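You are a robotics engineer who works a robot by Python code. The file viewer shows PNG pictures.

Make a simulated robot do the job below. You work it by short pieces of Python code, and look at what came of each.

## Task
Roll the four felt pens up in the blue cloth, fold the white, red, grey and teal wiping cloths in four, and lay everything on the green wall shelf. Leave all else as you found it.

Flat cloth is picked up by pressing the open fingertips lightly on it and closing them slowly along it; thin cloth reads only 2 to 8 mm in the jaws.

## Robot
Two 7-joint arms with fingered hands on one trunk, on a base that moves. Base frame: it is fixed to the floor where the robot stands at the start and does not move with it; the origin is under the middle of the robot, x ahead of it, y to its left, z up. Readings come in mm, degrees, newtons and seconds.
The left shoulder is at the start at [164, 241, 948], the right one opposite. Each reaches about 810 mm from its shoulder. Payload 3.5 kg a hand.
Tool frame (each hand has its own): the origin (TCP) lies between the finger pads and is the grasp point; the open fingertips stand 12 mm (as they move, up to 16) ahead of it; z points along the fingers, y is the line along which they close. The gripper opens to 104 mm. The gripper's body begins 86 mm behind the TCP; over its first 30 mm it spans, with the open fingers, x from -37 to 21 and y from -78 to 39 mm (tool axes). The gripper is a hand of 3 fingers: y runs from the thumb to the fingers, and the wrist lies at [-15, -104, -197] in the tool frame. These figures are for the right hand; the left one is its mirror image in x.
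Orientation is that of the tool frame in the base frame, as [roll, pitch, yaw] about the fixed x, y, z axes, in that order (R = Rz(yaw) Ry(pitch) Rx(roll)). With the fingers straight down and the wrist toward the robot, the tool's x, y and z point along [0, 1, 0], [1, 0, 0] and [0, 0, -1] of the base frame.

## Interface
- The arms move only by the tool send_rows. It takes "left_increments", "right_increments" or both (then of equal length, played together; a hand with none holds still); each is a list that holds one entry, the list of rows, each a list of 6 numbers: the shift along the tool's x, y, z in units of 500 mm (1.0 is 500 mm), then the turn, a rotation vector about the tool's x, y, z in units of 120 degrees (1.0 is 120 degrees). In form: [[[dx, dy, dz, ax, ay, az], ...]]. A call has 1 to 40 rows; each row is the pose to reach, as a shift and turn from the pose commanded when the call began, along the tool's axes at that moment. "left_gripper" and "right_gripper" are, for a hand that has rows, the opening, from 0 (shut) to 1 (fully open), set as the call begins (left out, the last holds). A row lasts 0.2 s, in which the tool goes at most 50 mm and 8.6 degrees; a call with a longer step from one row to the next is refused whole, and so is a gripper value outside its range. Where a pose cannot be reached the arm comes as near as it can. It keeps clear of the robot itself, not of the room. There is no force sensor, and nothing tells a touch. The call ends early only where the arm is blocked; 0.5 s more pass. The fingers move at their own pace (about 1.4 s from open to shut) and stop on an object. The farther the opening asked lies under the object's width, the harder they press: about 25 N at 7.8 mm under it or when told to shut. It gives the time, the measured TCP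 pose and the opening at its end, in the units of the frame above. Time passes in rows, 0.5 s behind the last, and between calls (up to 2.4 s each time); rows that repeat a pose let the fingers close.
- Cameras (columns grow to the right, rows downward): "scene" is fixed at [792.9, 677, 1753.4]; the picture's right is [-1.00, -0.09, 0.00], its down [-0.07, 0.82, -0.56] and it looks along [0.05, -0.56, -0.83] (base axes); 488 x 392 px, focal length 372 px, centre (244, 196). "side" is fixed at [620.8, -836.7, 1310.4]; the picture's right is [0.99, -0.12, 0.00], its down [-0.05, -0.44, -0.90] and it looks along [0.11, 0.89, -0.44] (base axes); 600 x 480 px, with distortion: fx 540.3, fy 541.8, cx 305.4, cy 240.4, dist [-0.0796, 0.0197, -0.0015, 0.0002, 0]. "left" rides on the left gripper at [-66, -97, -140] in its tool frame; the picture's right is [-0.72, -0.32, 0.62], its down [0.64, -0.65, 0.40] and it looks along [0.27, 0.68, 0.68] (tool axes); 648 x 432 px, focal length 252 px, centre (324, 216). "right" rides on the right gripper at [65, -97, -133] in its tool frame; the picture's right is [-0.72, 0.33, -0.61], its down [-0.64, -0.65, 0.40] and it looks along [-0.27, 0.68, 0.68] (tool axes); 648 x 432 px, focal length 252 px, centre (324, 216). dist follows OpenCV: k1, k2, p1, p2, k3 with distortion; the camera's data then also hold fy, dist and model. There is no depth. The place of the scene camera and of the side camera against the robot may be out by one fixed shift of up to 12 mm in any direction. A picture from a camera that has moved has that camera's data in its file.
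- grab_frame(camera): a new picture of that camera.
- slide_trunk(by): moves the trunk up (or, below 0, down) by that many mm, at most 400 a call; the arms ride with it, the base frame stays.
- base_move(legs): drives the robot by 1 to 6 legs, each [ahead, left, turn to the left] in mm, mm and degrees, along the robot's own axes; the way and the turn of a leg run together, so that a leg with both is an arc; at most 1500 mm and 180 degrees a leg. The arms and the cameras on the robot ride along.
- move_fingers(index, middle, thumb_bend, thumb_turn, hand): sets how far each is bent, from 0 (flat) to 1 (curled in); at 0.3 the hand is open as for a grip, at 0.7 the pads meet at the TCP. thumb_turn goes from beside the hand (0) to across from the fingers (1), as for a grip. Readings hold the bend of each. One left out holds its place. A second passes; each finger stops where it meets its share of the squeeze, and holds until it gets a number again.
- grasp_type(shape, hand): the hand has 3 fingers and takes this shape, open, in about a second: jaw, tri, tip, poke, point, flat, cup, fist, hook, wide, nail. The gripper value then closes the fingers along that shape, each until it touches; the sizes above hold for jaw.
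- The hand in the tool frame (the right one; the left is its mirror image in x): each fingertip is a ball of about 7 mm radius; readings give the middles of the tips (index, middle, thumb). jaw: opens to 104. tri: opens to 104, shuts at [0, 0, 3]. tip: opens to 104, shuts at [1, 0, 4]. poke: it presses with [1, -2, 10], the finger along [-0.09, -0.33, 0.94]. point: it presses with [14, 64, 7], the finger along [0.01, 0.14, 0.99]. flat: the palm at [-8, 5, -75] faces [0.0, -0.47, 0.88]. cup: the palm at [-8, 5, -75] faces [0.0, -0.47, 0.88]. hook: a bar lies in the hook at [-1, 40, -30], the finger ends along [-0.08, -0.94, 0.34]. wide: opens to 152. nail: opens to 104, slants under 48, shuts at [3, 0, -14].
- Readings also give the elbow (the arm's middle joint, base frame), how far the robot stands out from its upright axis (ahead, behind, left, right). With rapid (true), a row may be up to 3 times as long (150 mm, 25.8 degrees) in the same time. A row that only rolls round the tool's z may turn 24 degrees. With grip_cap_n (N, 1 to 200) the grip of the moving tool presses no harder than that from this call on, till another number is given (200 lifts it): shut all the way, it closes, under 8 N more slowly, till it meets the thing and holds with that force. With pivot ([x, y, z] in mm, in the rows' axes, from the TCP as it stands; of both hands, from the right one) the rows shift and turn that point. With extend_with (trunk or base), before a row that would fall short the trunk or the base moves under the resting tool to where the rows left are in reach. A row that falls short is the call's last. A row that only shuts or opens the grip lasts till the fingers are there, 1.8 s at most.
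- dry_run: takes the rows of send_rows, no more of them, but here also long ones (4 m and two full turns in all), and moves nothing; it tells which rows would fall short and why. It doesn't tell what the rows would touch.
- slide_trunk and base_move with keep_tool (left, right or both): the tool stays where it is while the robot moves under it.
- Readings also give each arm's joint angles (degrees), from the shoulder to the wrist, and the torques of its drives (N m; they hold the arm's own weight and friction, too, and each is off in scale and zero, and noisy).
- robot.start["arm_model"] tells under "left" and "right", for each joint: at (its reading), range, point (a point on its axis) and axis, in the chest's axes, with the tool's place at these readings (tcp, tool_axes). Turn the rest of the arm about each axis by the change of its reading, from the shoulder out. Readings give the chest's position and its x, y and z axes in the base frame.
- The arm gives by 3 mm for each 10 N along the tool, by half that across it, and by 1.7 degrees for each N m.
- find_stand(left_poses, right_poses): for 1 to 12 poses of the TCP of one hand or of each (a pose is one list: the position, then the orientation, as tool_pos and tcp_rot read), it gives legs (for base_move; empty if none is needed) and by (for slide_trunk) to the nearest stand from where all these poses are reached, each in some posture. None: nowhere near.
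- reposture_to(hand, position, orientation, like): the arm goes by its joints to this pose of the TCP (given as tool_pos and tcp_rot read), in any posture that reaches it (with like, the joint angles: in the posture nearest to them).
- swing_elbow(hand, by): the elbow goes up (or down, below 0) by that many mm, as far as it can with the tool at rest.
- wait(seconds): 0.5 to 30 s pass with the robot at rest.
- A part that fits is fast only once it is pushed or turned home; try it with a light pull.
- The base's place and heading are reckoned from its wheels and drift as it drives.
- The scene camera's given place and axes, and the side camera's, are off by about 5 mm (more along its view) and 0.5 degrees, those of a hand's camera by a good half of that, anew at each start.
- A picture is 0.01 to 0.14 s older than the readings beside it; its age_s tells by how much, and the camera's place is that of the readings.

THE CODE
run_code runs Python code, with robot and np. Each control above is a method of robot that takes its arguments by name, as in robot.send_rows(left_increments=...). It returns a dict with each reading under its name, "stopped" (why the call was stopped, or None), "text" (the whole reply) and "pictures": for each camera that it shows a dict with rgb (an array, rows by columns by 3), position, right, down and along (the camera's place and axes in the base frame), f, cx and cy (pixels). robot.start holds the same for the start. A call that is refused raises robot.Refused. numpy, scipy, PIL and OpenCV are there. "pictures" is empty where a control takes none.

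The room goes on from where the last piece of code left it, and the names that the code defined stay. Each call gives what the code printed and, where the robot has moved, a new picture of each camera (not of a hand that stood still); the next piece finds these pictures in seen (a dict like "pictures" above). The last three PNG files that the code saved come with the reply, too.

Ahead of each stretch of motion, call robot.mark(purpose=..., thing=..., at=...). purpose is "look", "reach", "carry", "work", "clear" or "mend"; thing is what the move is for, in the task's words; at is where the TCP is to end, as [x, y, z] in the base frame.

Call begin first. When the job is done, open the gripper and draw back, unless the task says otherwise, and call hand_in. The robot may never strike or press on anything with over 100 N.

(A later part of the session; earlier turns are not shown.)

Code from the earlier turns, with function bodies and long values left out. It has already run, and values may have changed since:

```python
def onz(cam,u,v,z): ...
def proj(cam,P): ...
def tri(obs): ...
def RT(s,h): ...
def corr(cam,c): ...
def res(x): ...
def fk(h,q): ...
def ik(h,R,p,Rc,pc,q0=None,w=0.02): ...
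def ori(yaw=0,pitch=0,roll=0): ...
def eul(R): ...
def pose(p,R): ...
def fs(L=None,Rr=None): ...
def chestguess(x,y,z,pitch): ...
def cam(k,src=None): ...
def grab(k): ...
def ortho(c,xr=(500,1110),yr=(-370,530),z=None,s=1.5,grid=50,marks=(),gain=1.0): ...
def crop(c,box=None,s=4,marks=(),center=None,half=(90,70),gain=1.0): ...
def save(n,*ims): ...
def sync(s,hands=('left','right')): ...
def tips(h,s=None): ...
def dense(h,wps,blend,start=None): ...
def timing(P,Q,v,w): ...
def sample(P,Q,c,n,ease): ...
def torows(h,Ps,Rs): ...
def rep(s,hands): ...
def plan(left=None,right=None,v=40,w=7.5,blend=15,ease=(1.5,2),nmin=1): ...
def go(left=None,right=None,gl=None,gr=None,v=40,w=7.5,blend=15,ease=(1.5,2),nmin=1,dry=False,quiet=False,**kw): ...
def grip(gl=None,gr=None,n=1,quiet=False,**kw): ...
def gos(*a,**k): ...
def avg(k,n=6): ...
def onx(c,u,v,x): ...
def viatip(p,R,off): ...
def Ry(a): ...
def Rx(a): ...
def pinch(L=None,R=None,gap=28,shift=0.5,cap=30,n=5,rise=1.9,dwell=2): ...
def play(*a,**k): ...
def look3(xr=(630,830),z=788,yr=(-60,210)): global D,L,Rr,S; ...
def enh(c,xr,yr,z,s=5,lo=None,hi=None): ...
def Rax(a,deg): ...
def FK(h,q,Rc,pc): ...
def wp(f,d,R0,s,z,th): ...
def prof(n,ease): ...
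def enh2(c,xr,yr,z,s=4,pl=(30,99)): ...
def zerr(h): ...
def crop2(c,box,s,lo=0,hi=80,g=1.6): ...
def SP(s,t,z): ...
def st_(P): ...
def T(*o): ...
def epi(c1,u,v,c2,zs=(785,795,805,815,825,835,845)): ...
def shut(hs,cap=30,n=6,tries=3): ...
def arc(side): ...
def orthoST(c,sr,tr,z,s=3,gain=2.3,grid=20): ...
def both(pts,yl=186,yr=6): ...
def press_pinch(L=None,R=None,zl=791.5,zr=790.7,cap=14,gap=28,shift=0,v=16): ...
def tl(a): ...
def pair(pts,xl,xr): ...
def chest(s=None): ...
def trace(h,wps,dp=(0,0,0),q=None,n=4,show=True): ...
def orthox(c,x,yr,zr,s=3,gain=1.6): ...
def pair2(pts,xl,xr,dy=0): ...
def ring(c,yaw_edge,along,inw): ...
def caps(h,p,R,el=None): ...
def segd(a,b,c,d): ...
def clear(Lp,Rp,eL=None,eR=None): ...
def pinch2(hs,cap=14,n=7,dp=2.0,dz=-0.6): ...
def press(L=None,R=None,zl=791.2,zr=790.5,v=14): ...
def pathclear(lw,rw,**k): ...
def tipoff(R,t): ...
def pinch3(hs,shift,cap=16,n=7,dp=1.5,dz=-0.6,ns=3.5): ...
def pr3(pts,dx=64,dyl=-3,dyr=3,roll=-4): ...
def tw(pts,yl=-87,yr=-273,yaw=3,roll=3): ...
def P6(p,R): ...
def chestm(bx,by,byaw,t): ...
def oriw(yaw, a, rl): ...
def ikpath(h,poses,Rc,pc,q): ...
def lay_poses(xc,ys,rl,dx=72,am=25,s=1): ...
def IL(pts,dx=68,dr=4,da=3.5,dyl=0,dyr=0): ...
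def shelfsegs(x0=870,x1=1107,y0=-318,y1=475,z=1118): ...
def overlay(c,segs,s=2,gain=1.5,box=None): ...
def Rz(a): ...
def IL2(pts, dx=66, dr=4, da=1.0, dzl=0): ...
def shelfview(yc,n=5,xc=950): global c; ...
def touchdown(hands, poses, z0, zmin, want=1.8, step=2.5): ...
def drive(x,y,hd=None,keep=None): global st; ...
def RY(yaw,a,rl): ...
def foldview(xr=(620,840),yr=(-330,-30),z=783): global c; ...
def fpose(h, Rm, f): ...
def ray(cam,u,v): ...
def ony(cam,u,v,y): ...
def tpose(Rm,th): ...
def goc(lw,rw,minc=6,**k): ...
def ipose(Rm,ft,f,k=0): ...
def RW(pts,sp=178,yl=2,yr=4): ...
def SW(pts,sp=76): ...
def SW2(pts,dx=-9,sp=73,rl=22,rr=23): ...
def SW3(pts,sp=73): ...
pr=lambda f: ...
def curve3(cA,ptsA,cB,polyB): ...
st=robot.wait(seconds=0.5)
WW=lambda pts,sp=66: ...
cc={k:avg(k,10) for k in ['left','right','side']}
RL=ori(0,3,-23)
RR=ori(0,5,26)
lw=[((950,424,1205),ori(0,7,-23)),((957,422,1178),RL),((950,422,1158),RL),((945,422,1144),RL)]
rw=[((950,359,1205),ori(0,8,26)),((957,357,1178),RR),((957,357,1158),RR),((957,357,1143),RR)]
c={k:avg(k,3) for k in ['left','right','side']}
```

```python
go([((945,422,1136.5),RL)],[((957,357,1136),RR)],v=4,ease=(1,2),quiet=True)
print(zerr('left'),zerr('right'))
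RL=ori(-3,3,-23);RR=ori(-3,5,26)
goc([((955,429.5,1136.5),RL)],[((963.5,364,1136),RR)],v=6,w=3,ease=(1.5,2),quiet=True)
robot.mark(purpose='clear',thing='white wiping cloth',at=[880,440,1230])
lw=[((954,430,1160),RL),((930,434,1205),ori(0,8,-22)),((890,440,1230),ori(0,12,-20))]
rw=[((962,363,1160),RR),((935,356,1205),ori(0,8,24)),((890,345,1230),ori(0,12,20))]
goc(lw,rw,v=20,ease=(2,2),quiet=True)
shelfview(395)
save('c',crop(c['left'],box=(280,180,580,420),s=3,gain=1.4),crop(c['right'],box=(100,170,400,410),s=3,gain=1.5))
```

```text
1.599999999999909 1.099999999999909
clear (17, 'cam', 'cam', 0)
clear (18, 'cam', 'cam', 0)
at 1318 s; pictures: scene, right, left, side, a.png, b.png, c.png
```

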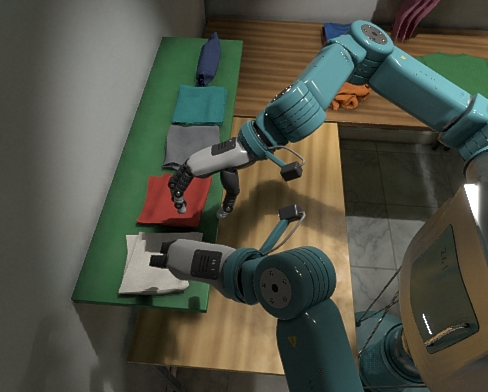

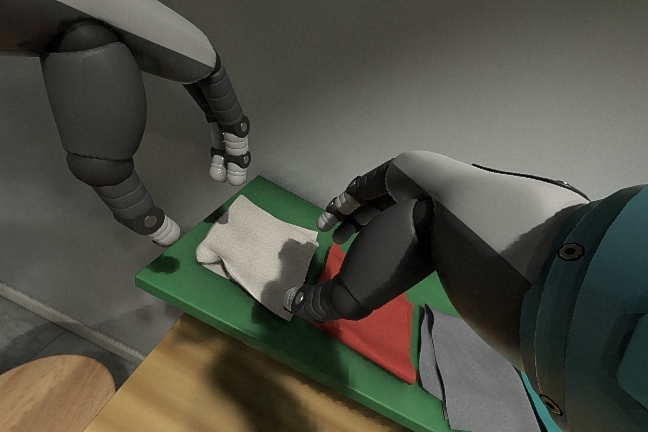

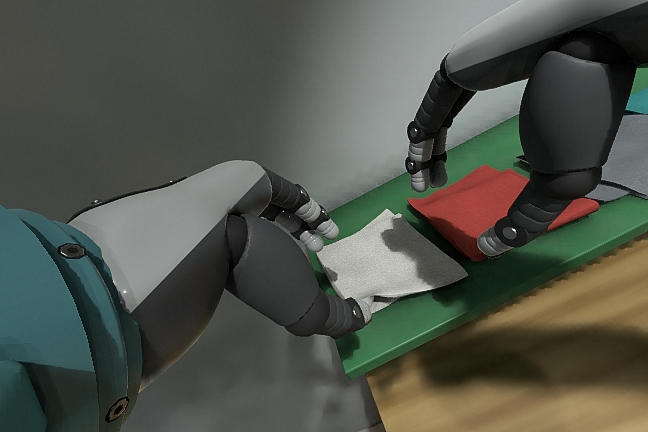

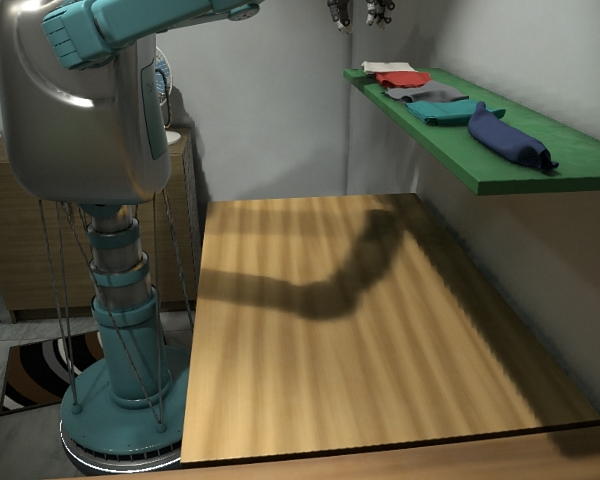

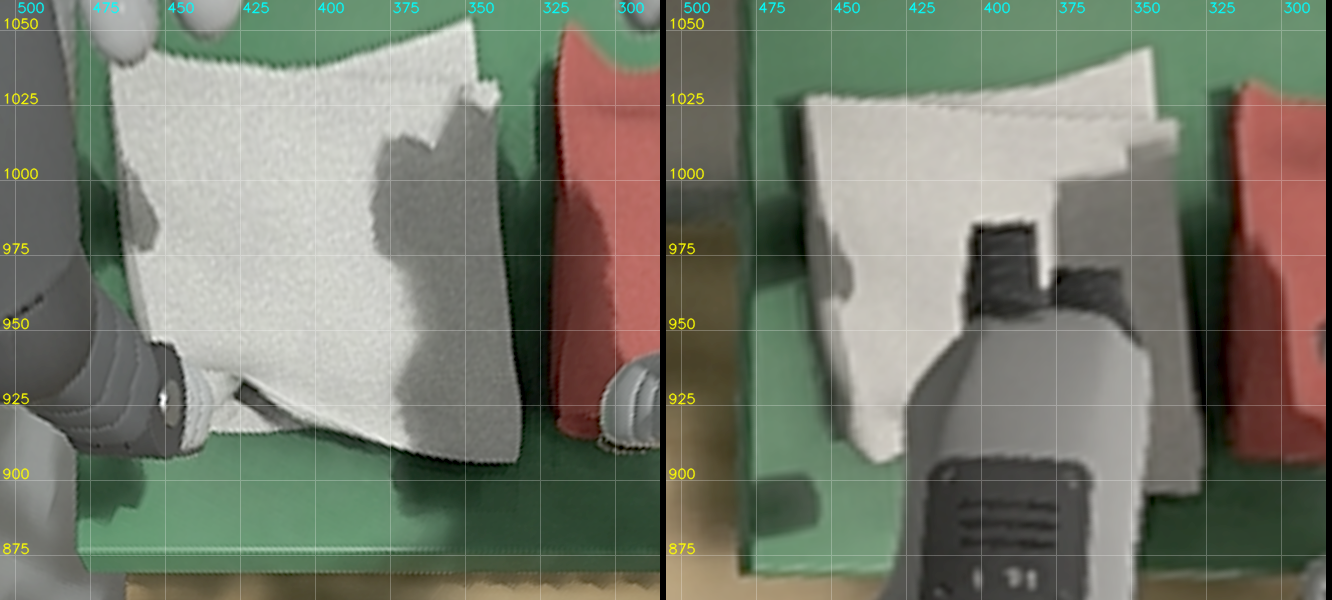

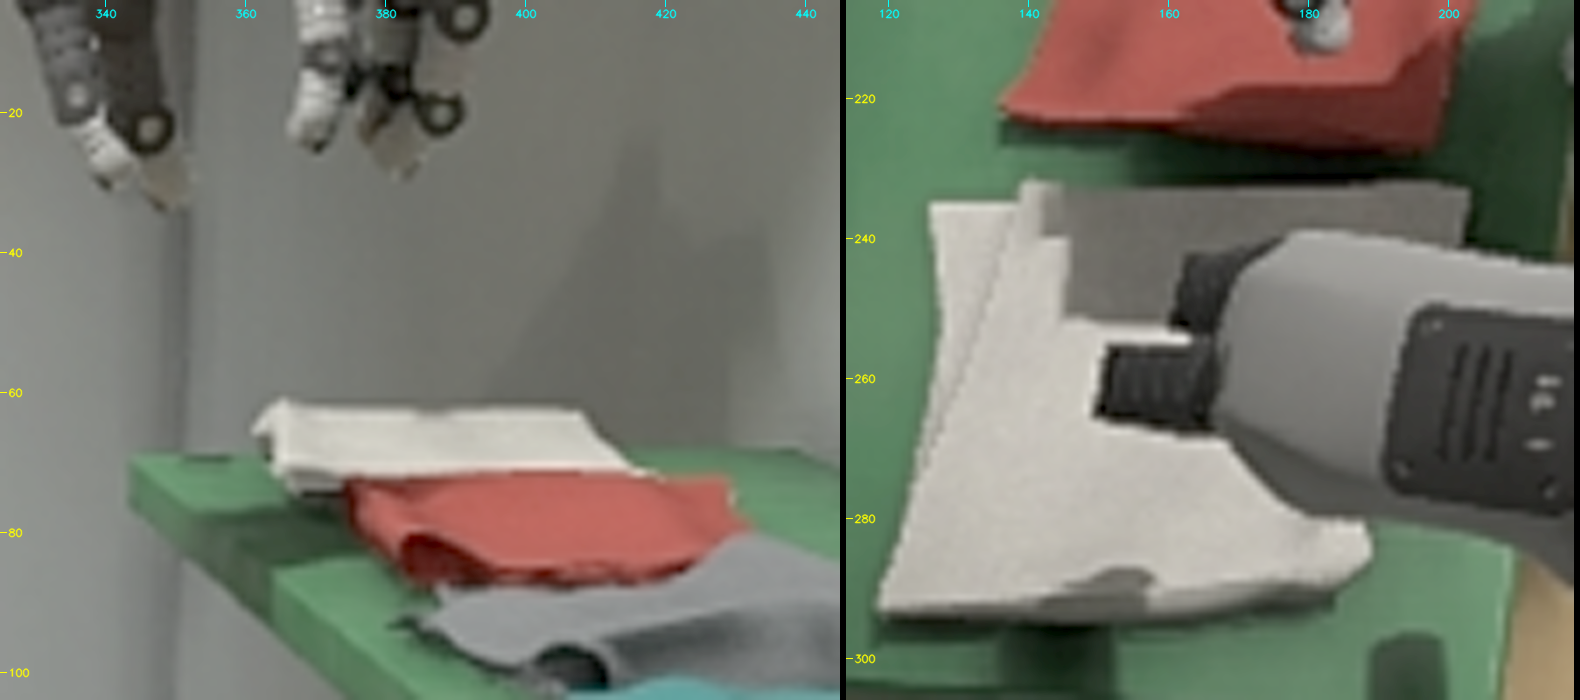

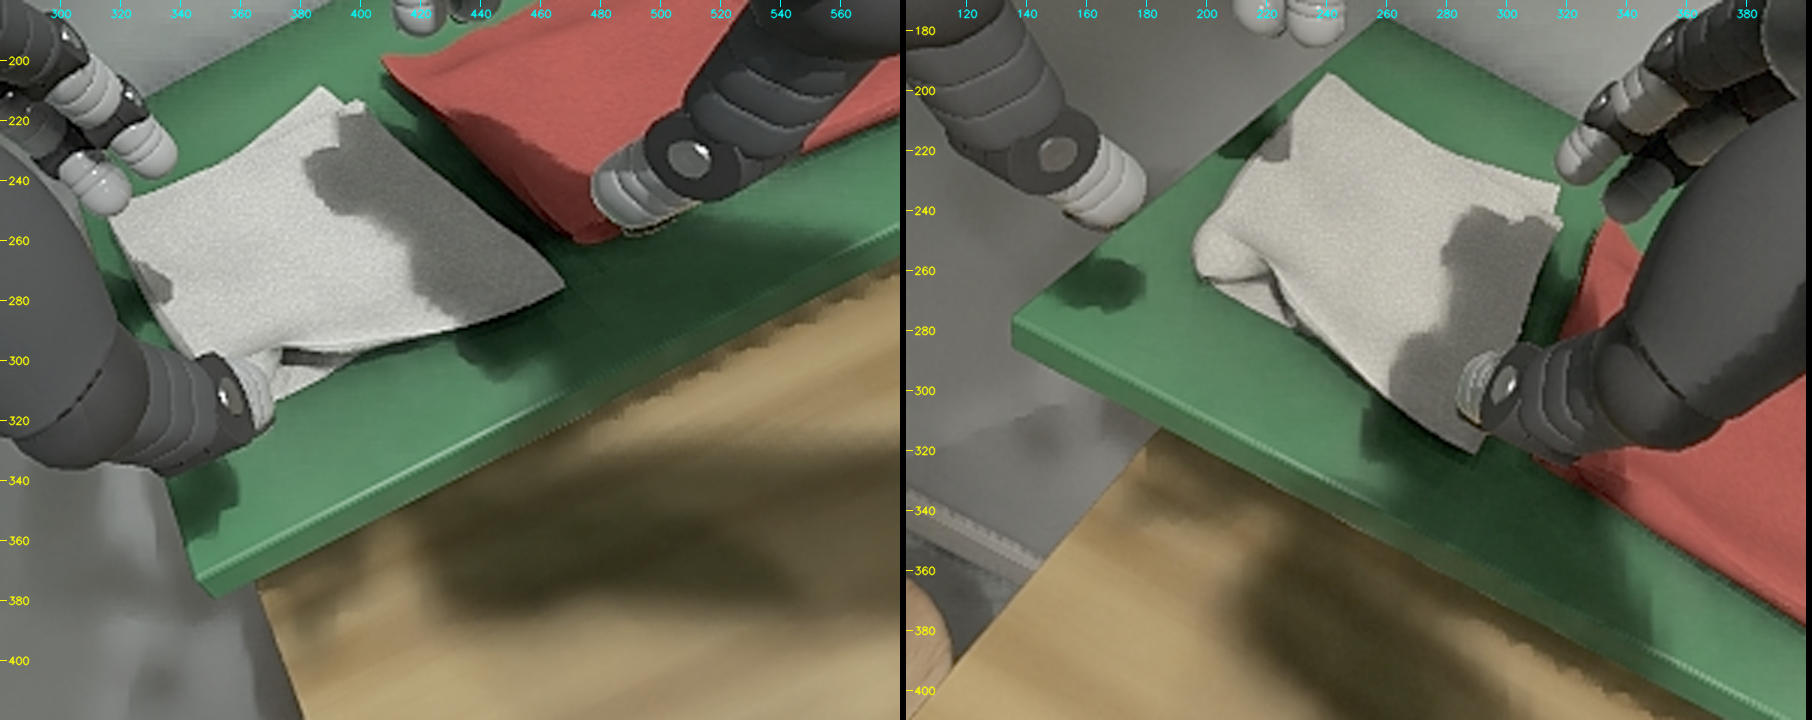

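```python
robot.mark(purpose='clear',thing='white wiping cloth',at=[780,500,1220])
goc([((790,495,1225),ori(0,25,-8))],[((790,285,1225),ori(0,25,8))],gl=90,gr=90,v=30,quiet=True)
c={k:avg(k,10) for k in ['scene','side','left','right']}
save('a',ortho(c['scene'],(850,1110),(-350,500),z=1126,s=2.2,gain=1.3,grid=50))
save('b',crop(c['side'],box=(340,40,600,200),s=6.5,gain=1.4))
save('c',ortho(c['right'],(850,1080),(-110,340),z=1126,s=3.5,gain=1.7,grid=25))
```

```text
clear (27, 'cam', 'cam', 0)
at 1320 s; pictures: scene, right, left, side, a.png, b.png, c.png
```

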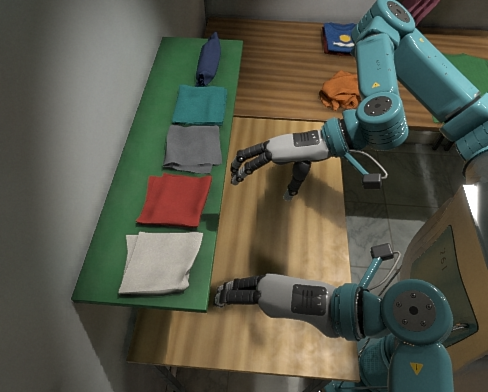

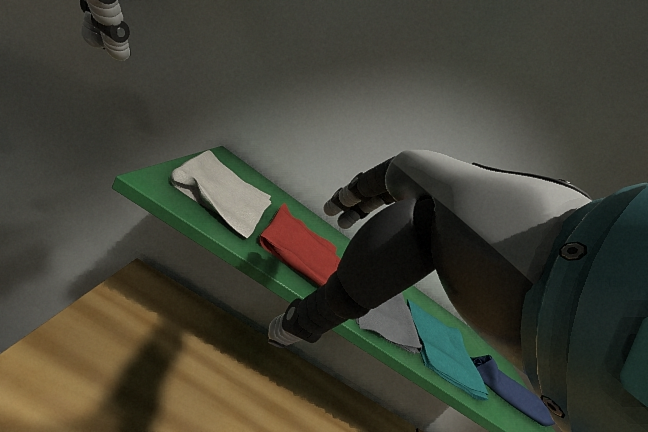

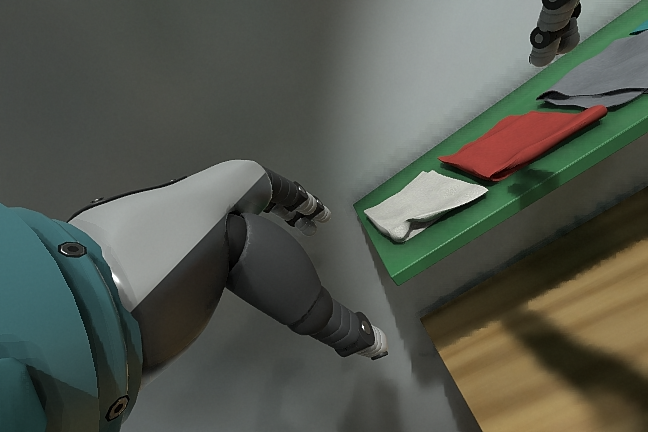

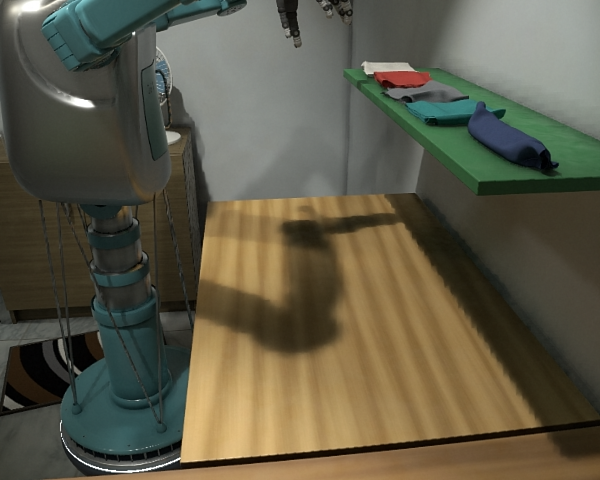

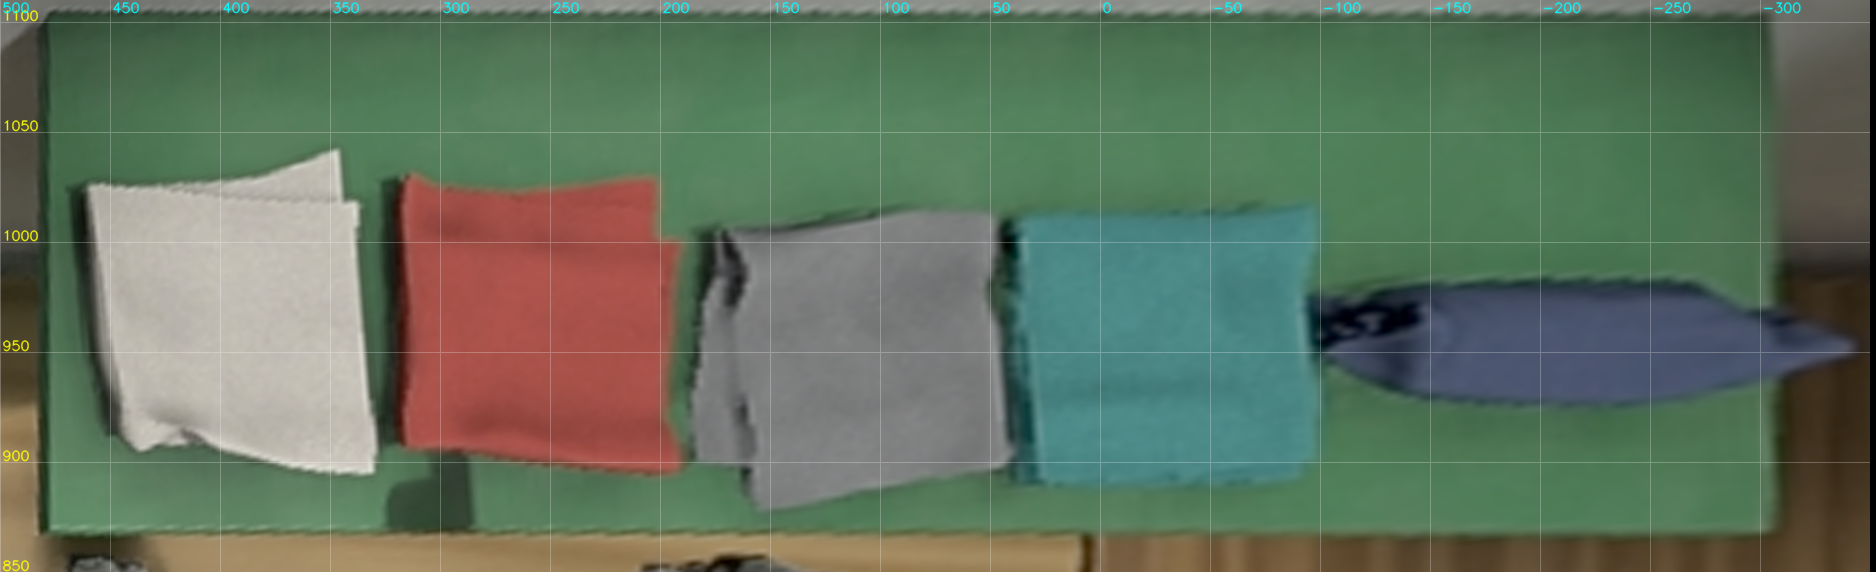

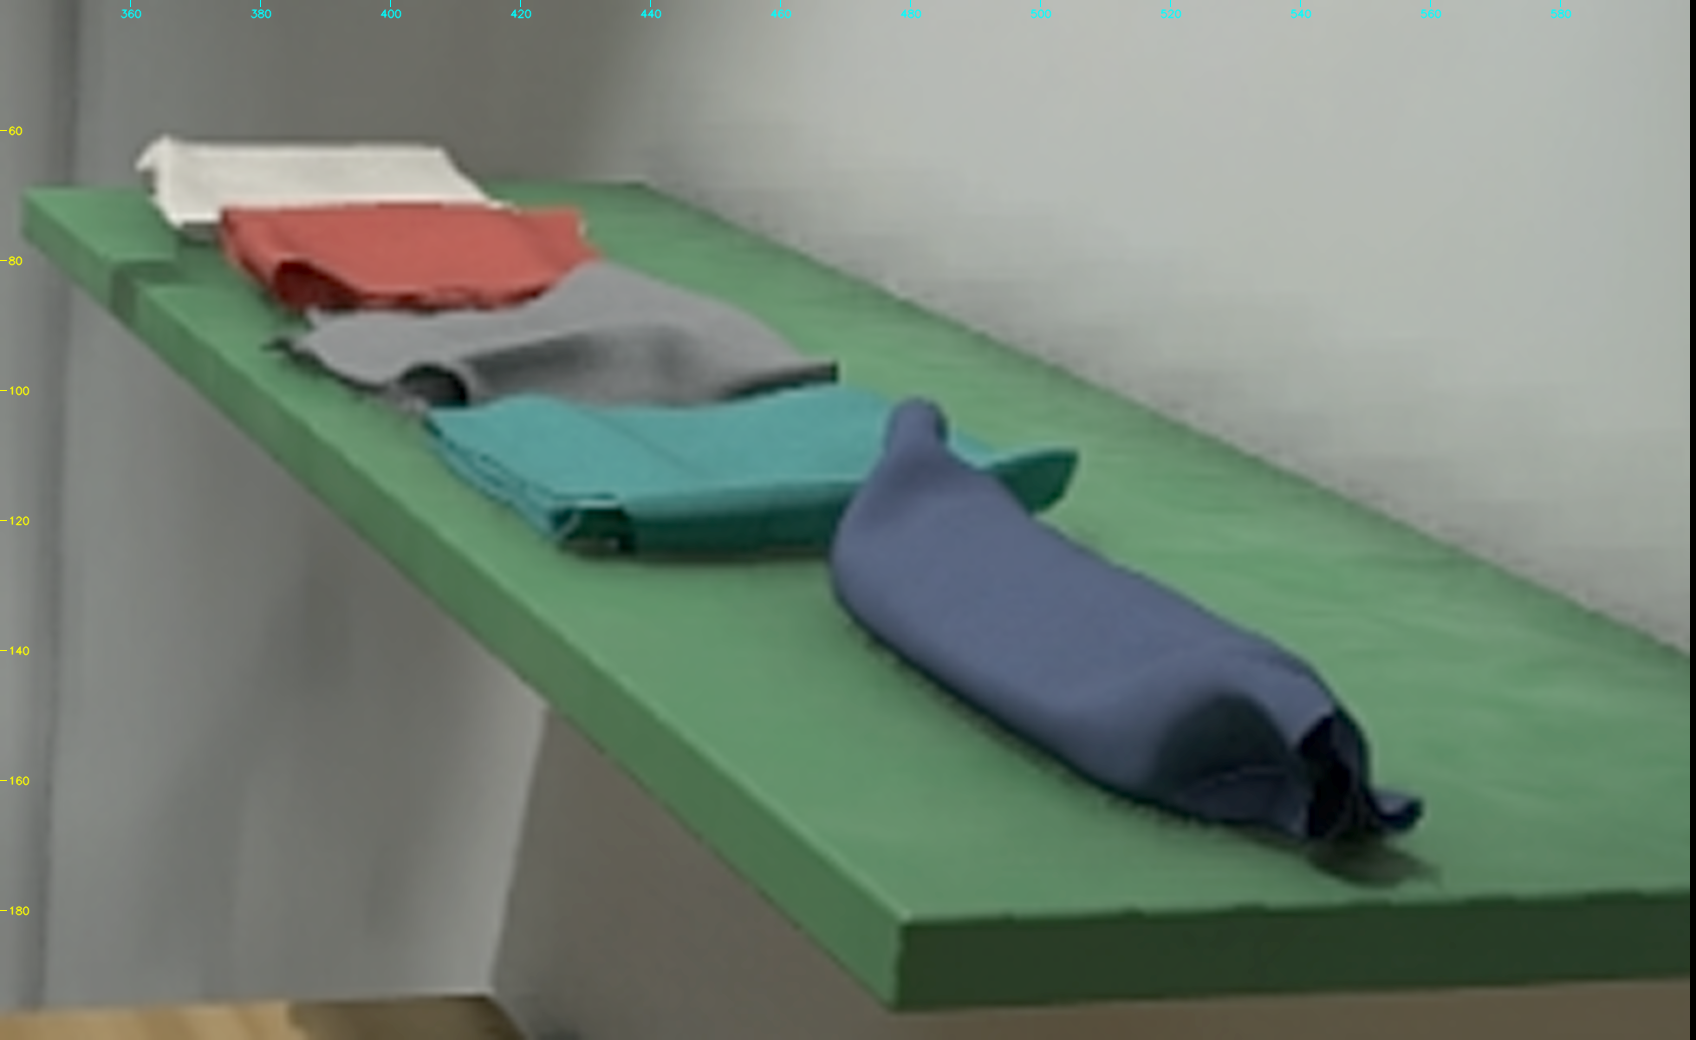

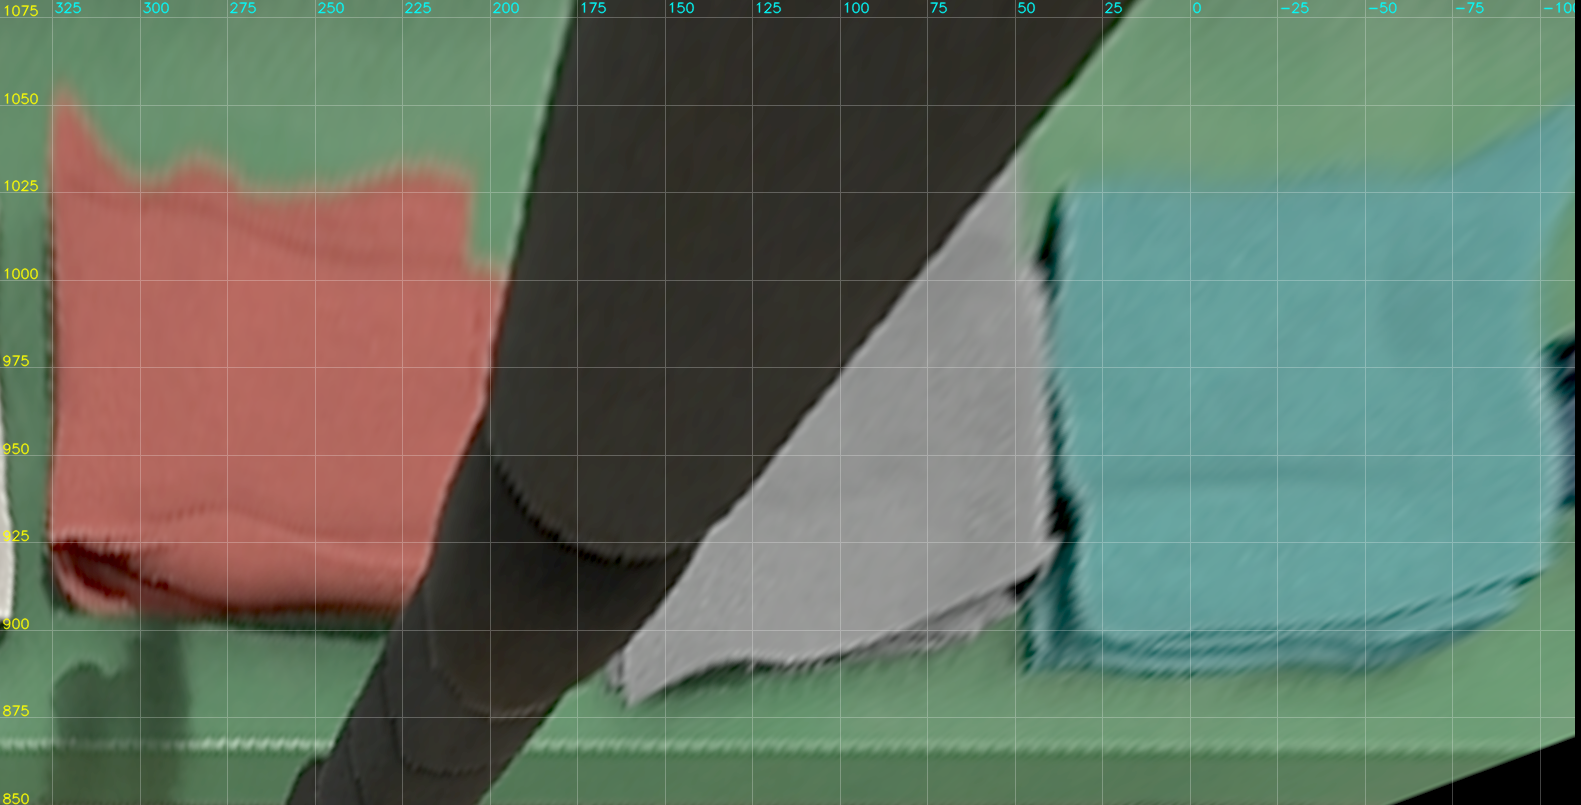

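```python
robot.mark(purpose='clear',thing='green wall shelf',at=[620,495,1225])
drive(130,388,0)
c={k:avg(k,6) for k in ['scene','side']}
S=robot.start['pictures']
save('a',crop(S['scene'],s=1.9),crop(c['scene'],s=1.9))
save('b',crop(S['side'],s=1.55),crop(c['side'],s=1.55))
print(st['left_gripper_width'],st['right_gripper_width'])
```

```text
base None [134.5, 383.7, -0.2] [621.7, 494.7, 1225.7] [621.5, 284.1, 1225.3]
91.0 90.7
at 1322 s; pictures: scene, right, left, side, a.png, b.png
```

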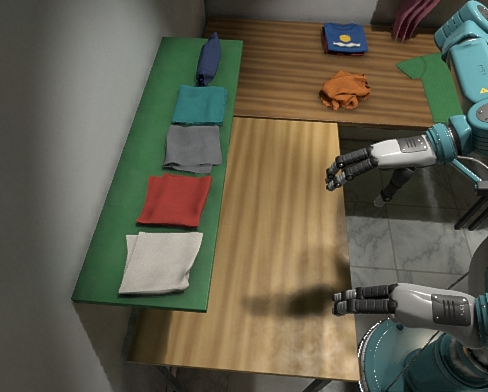

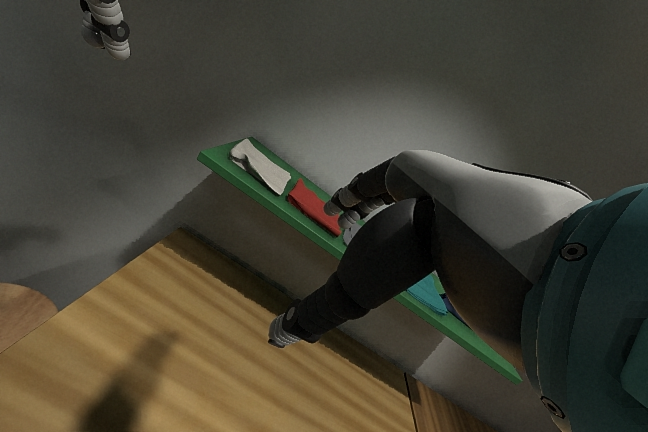

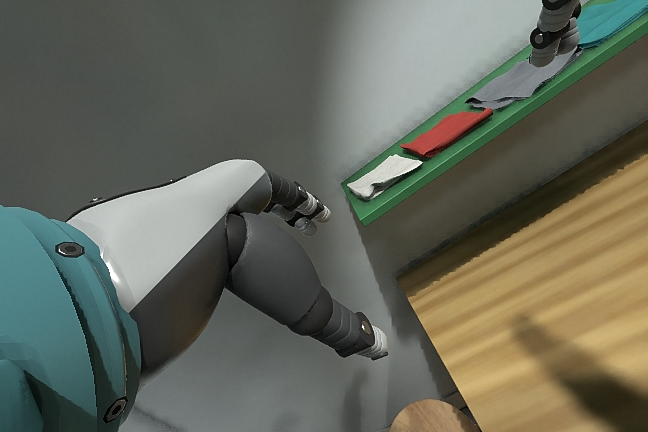

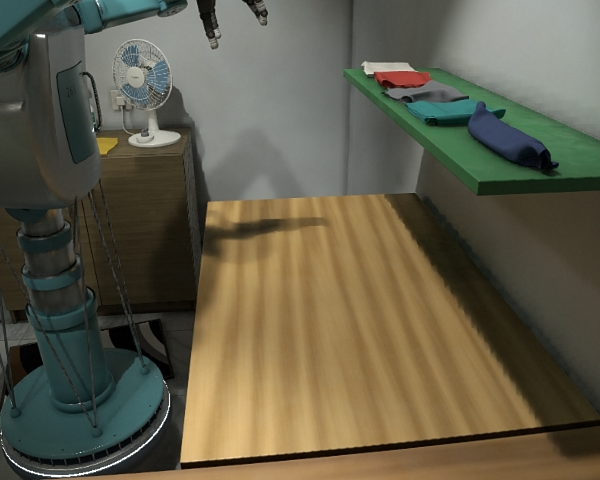

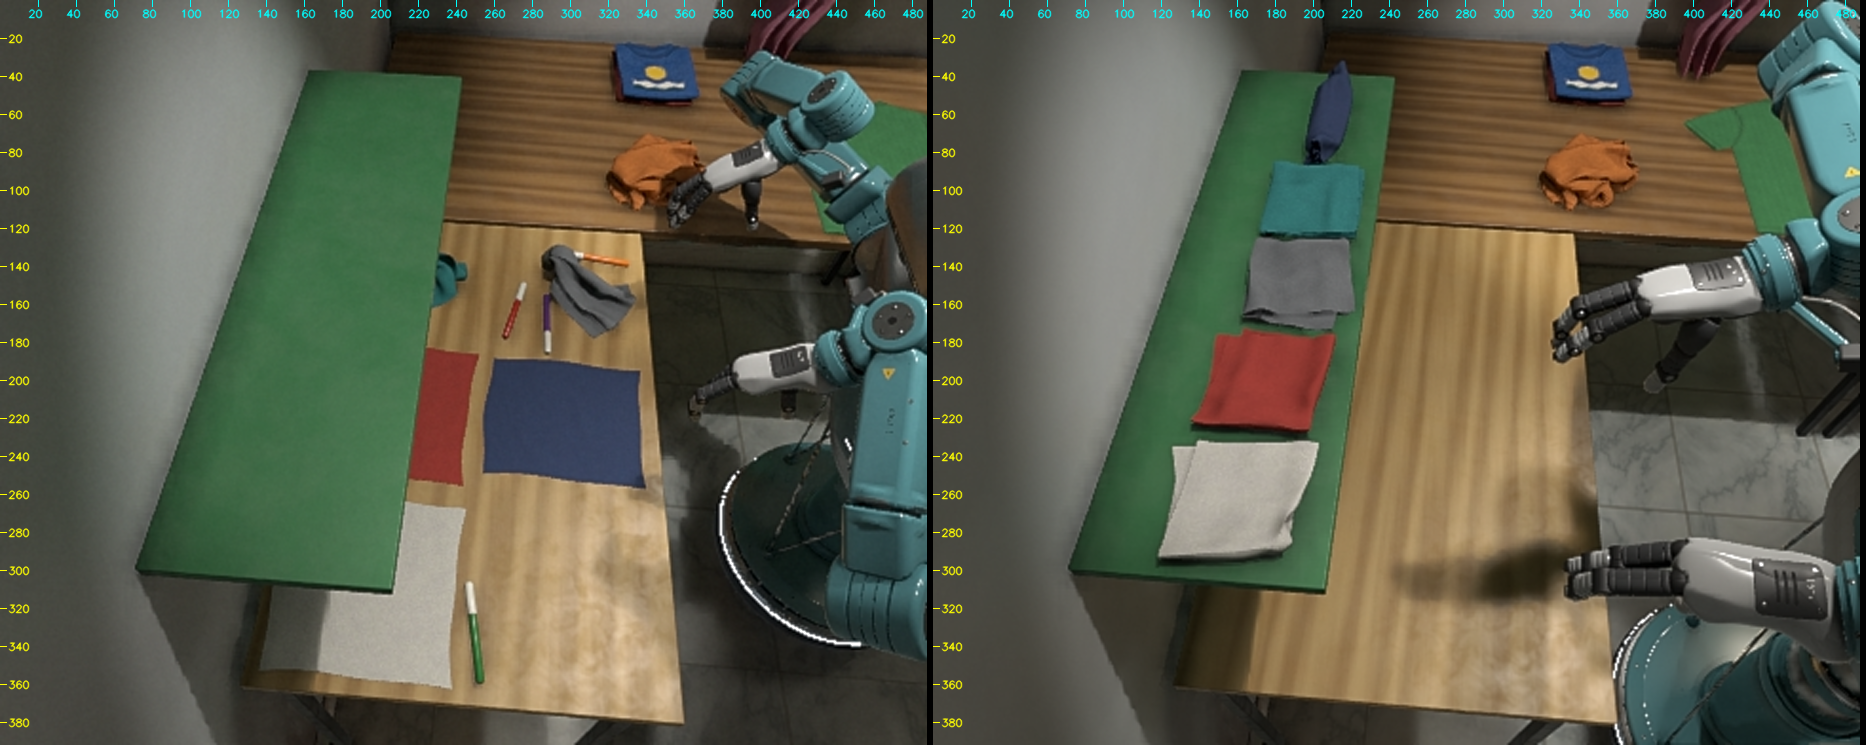

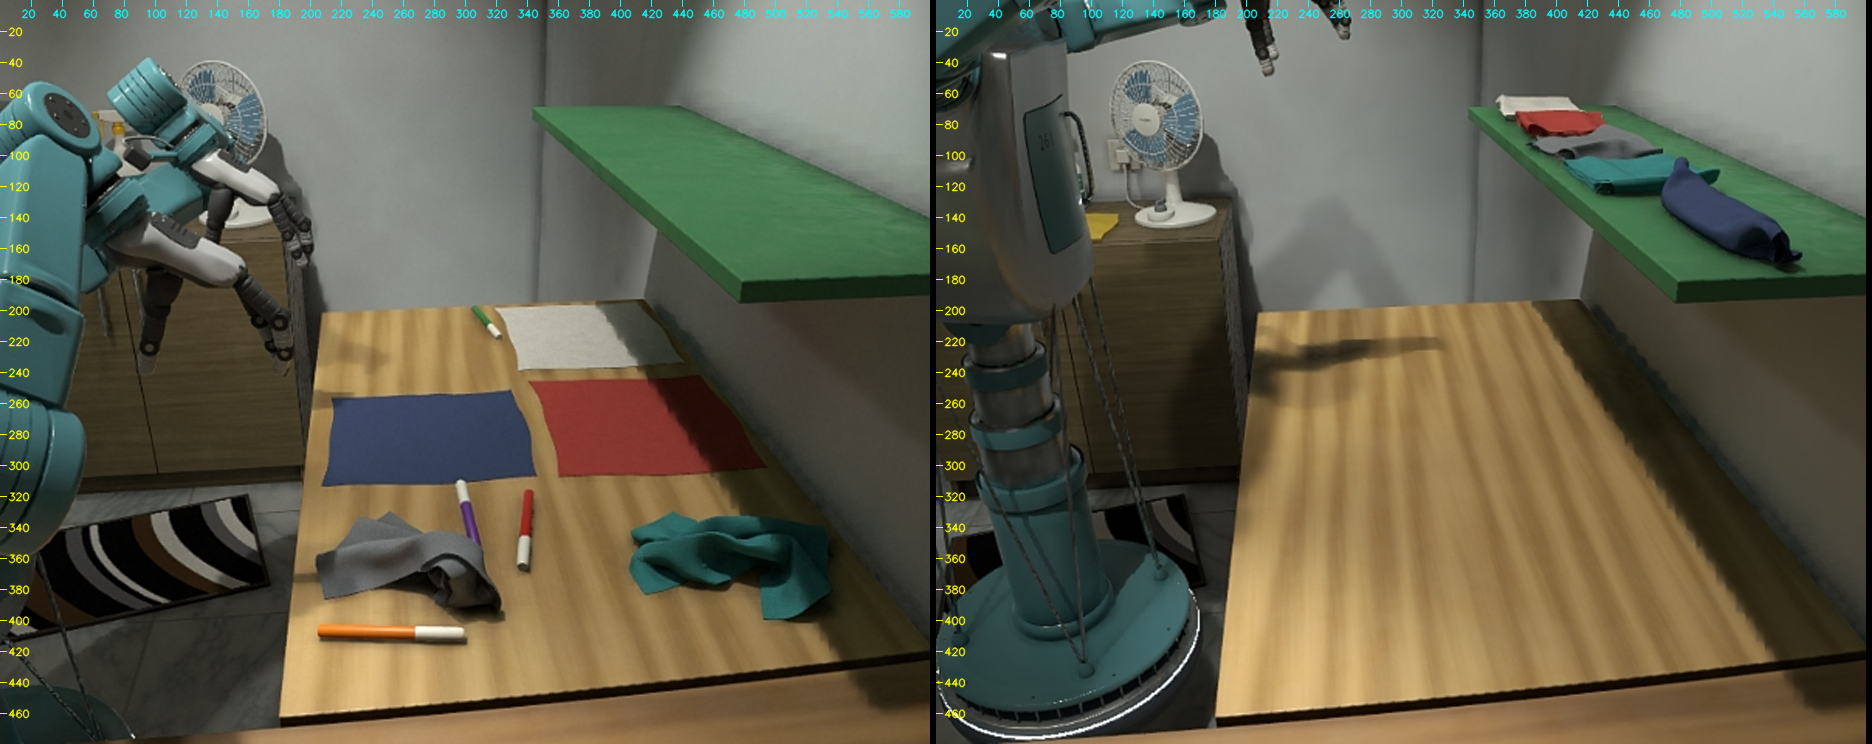

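Request:
hand_in()

```text
Handed in.
```

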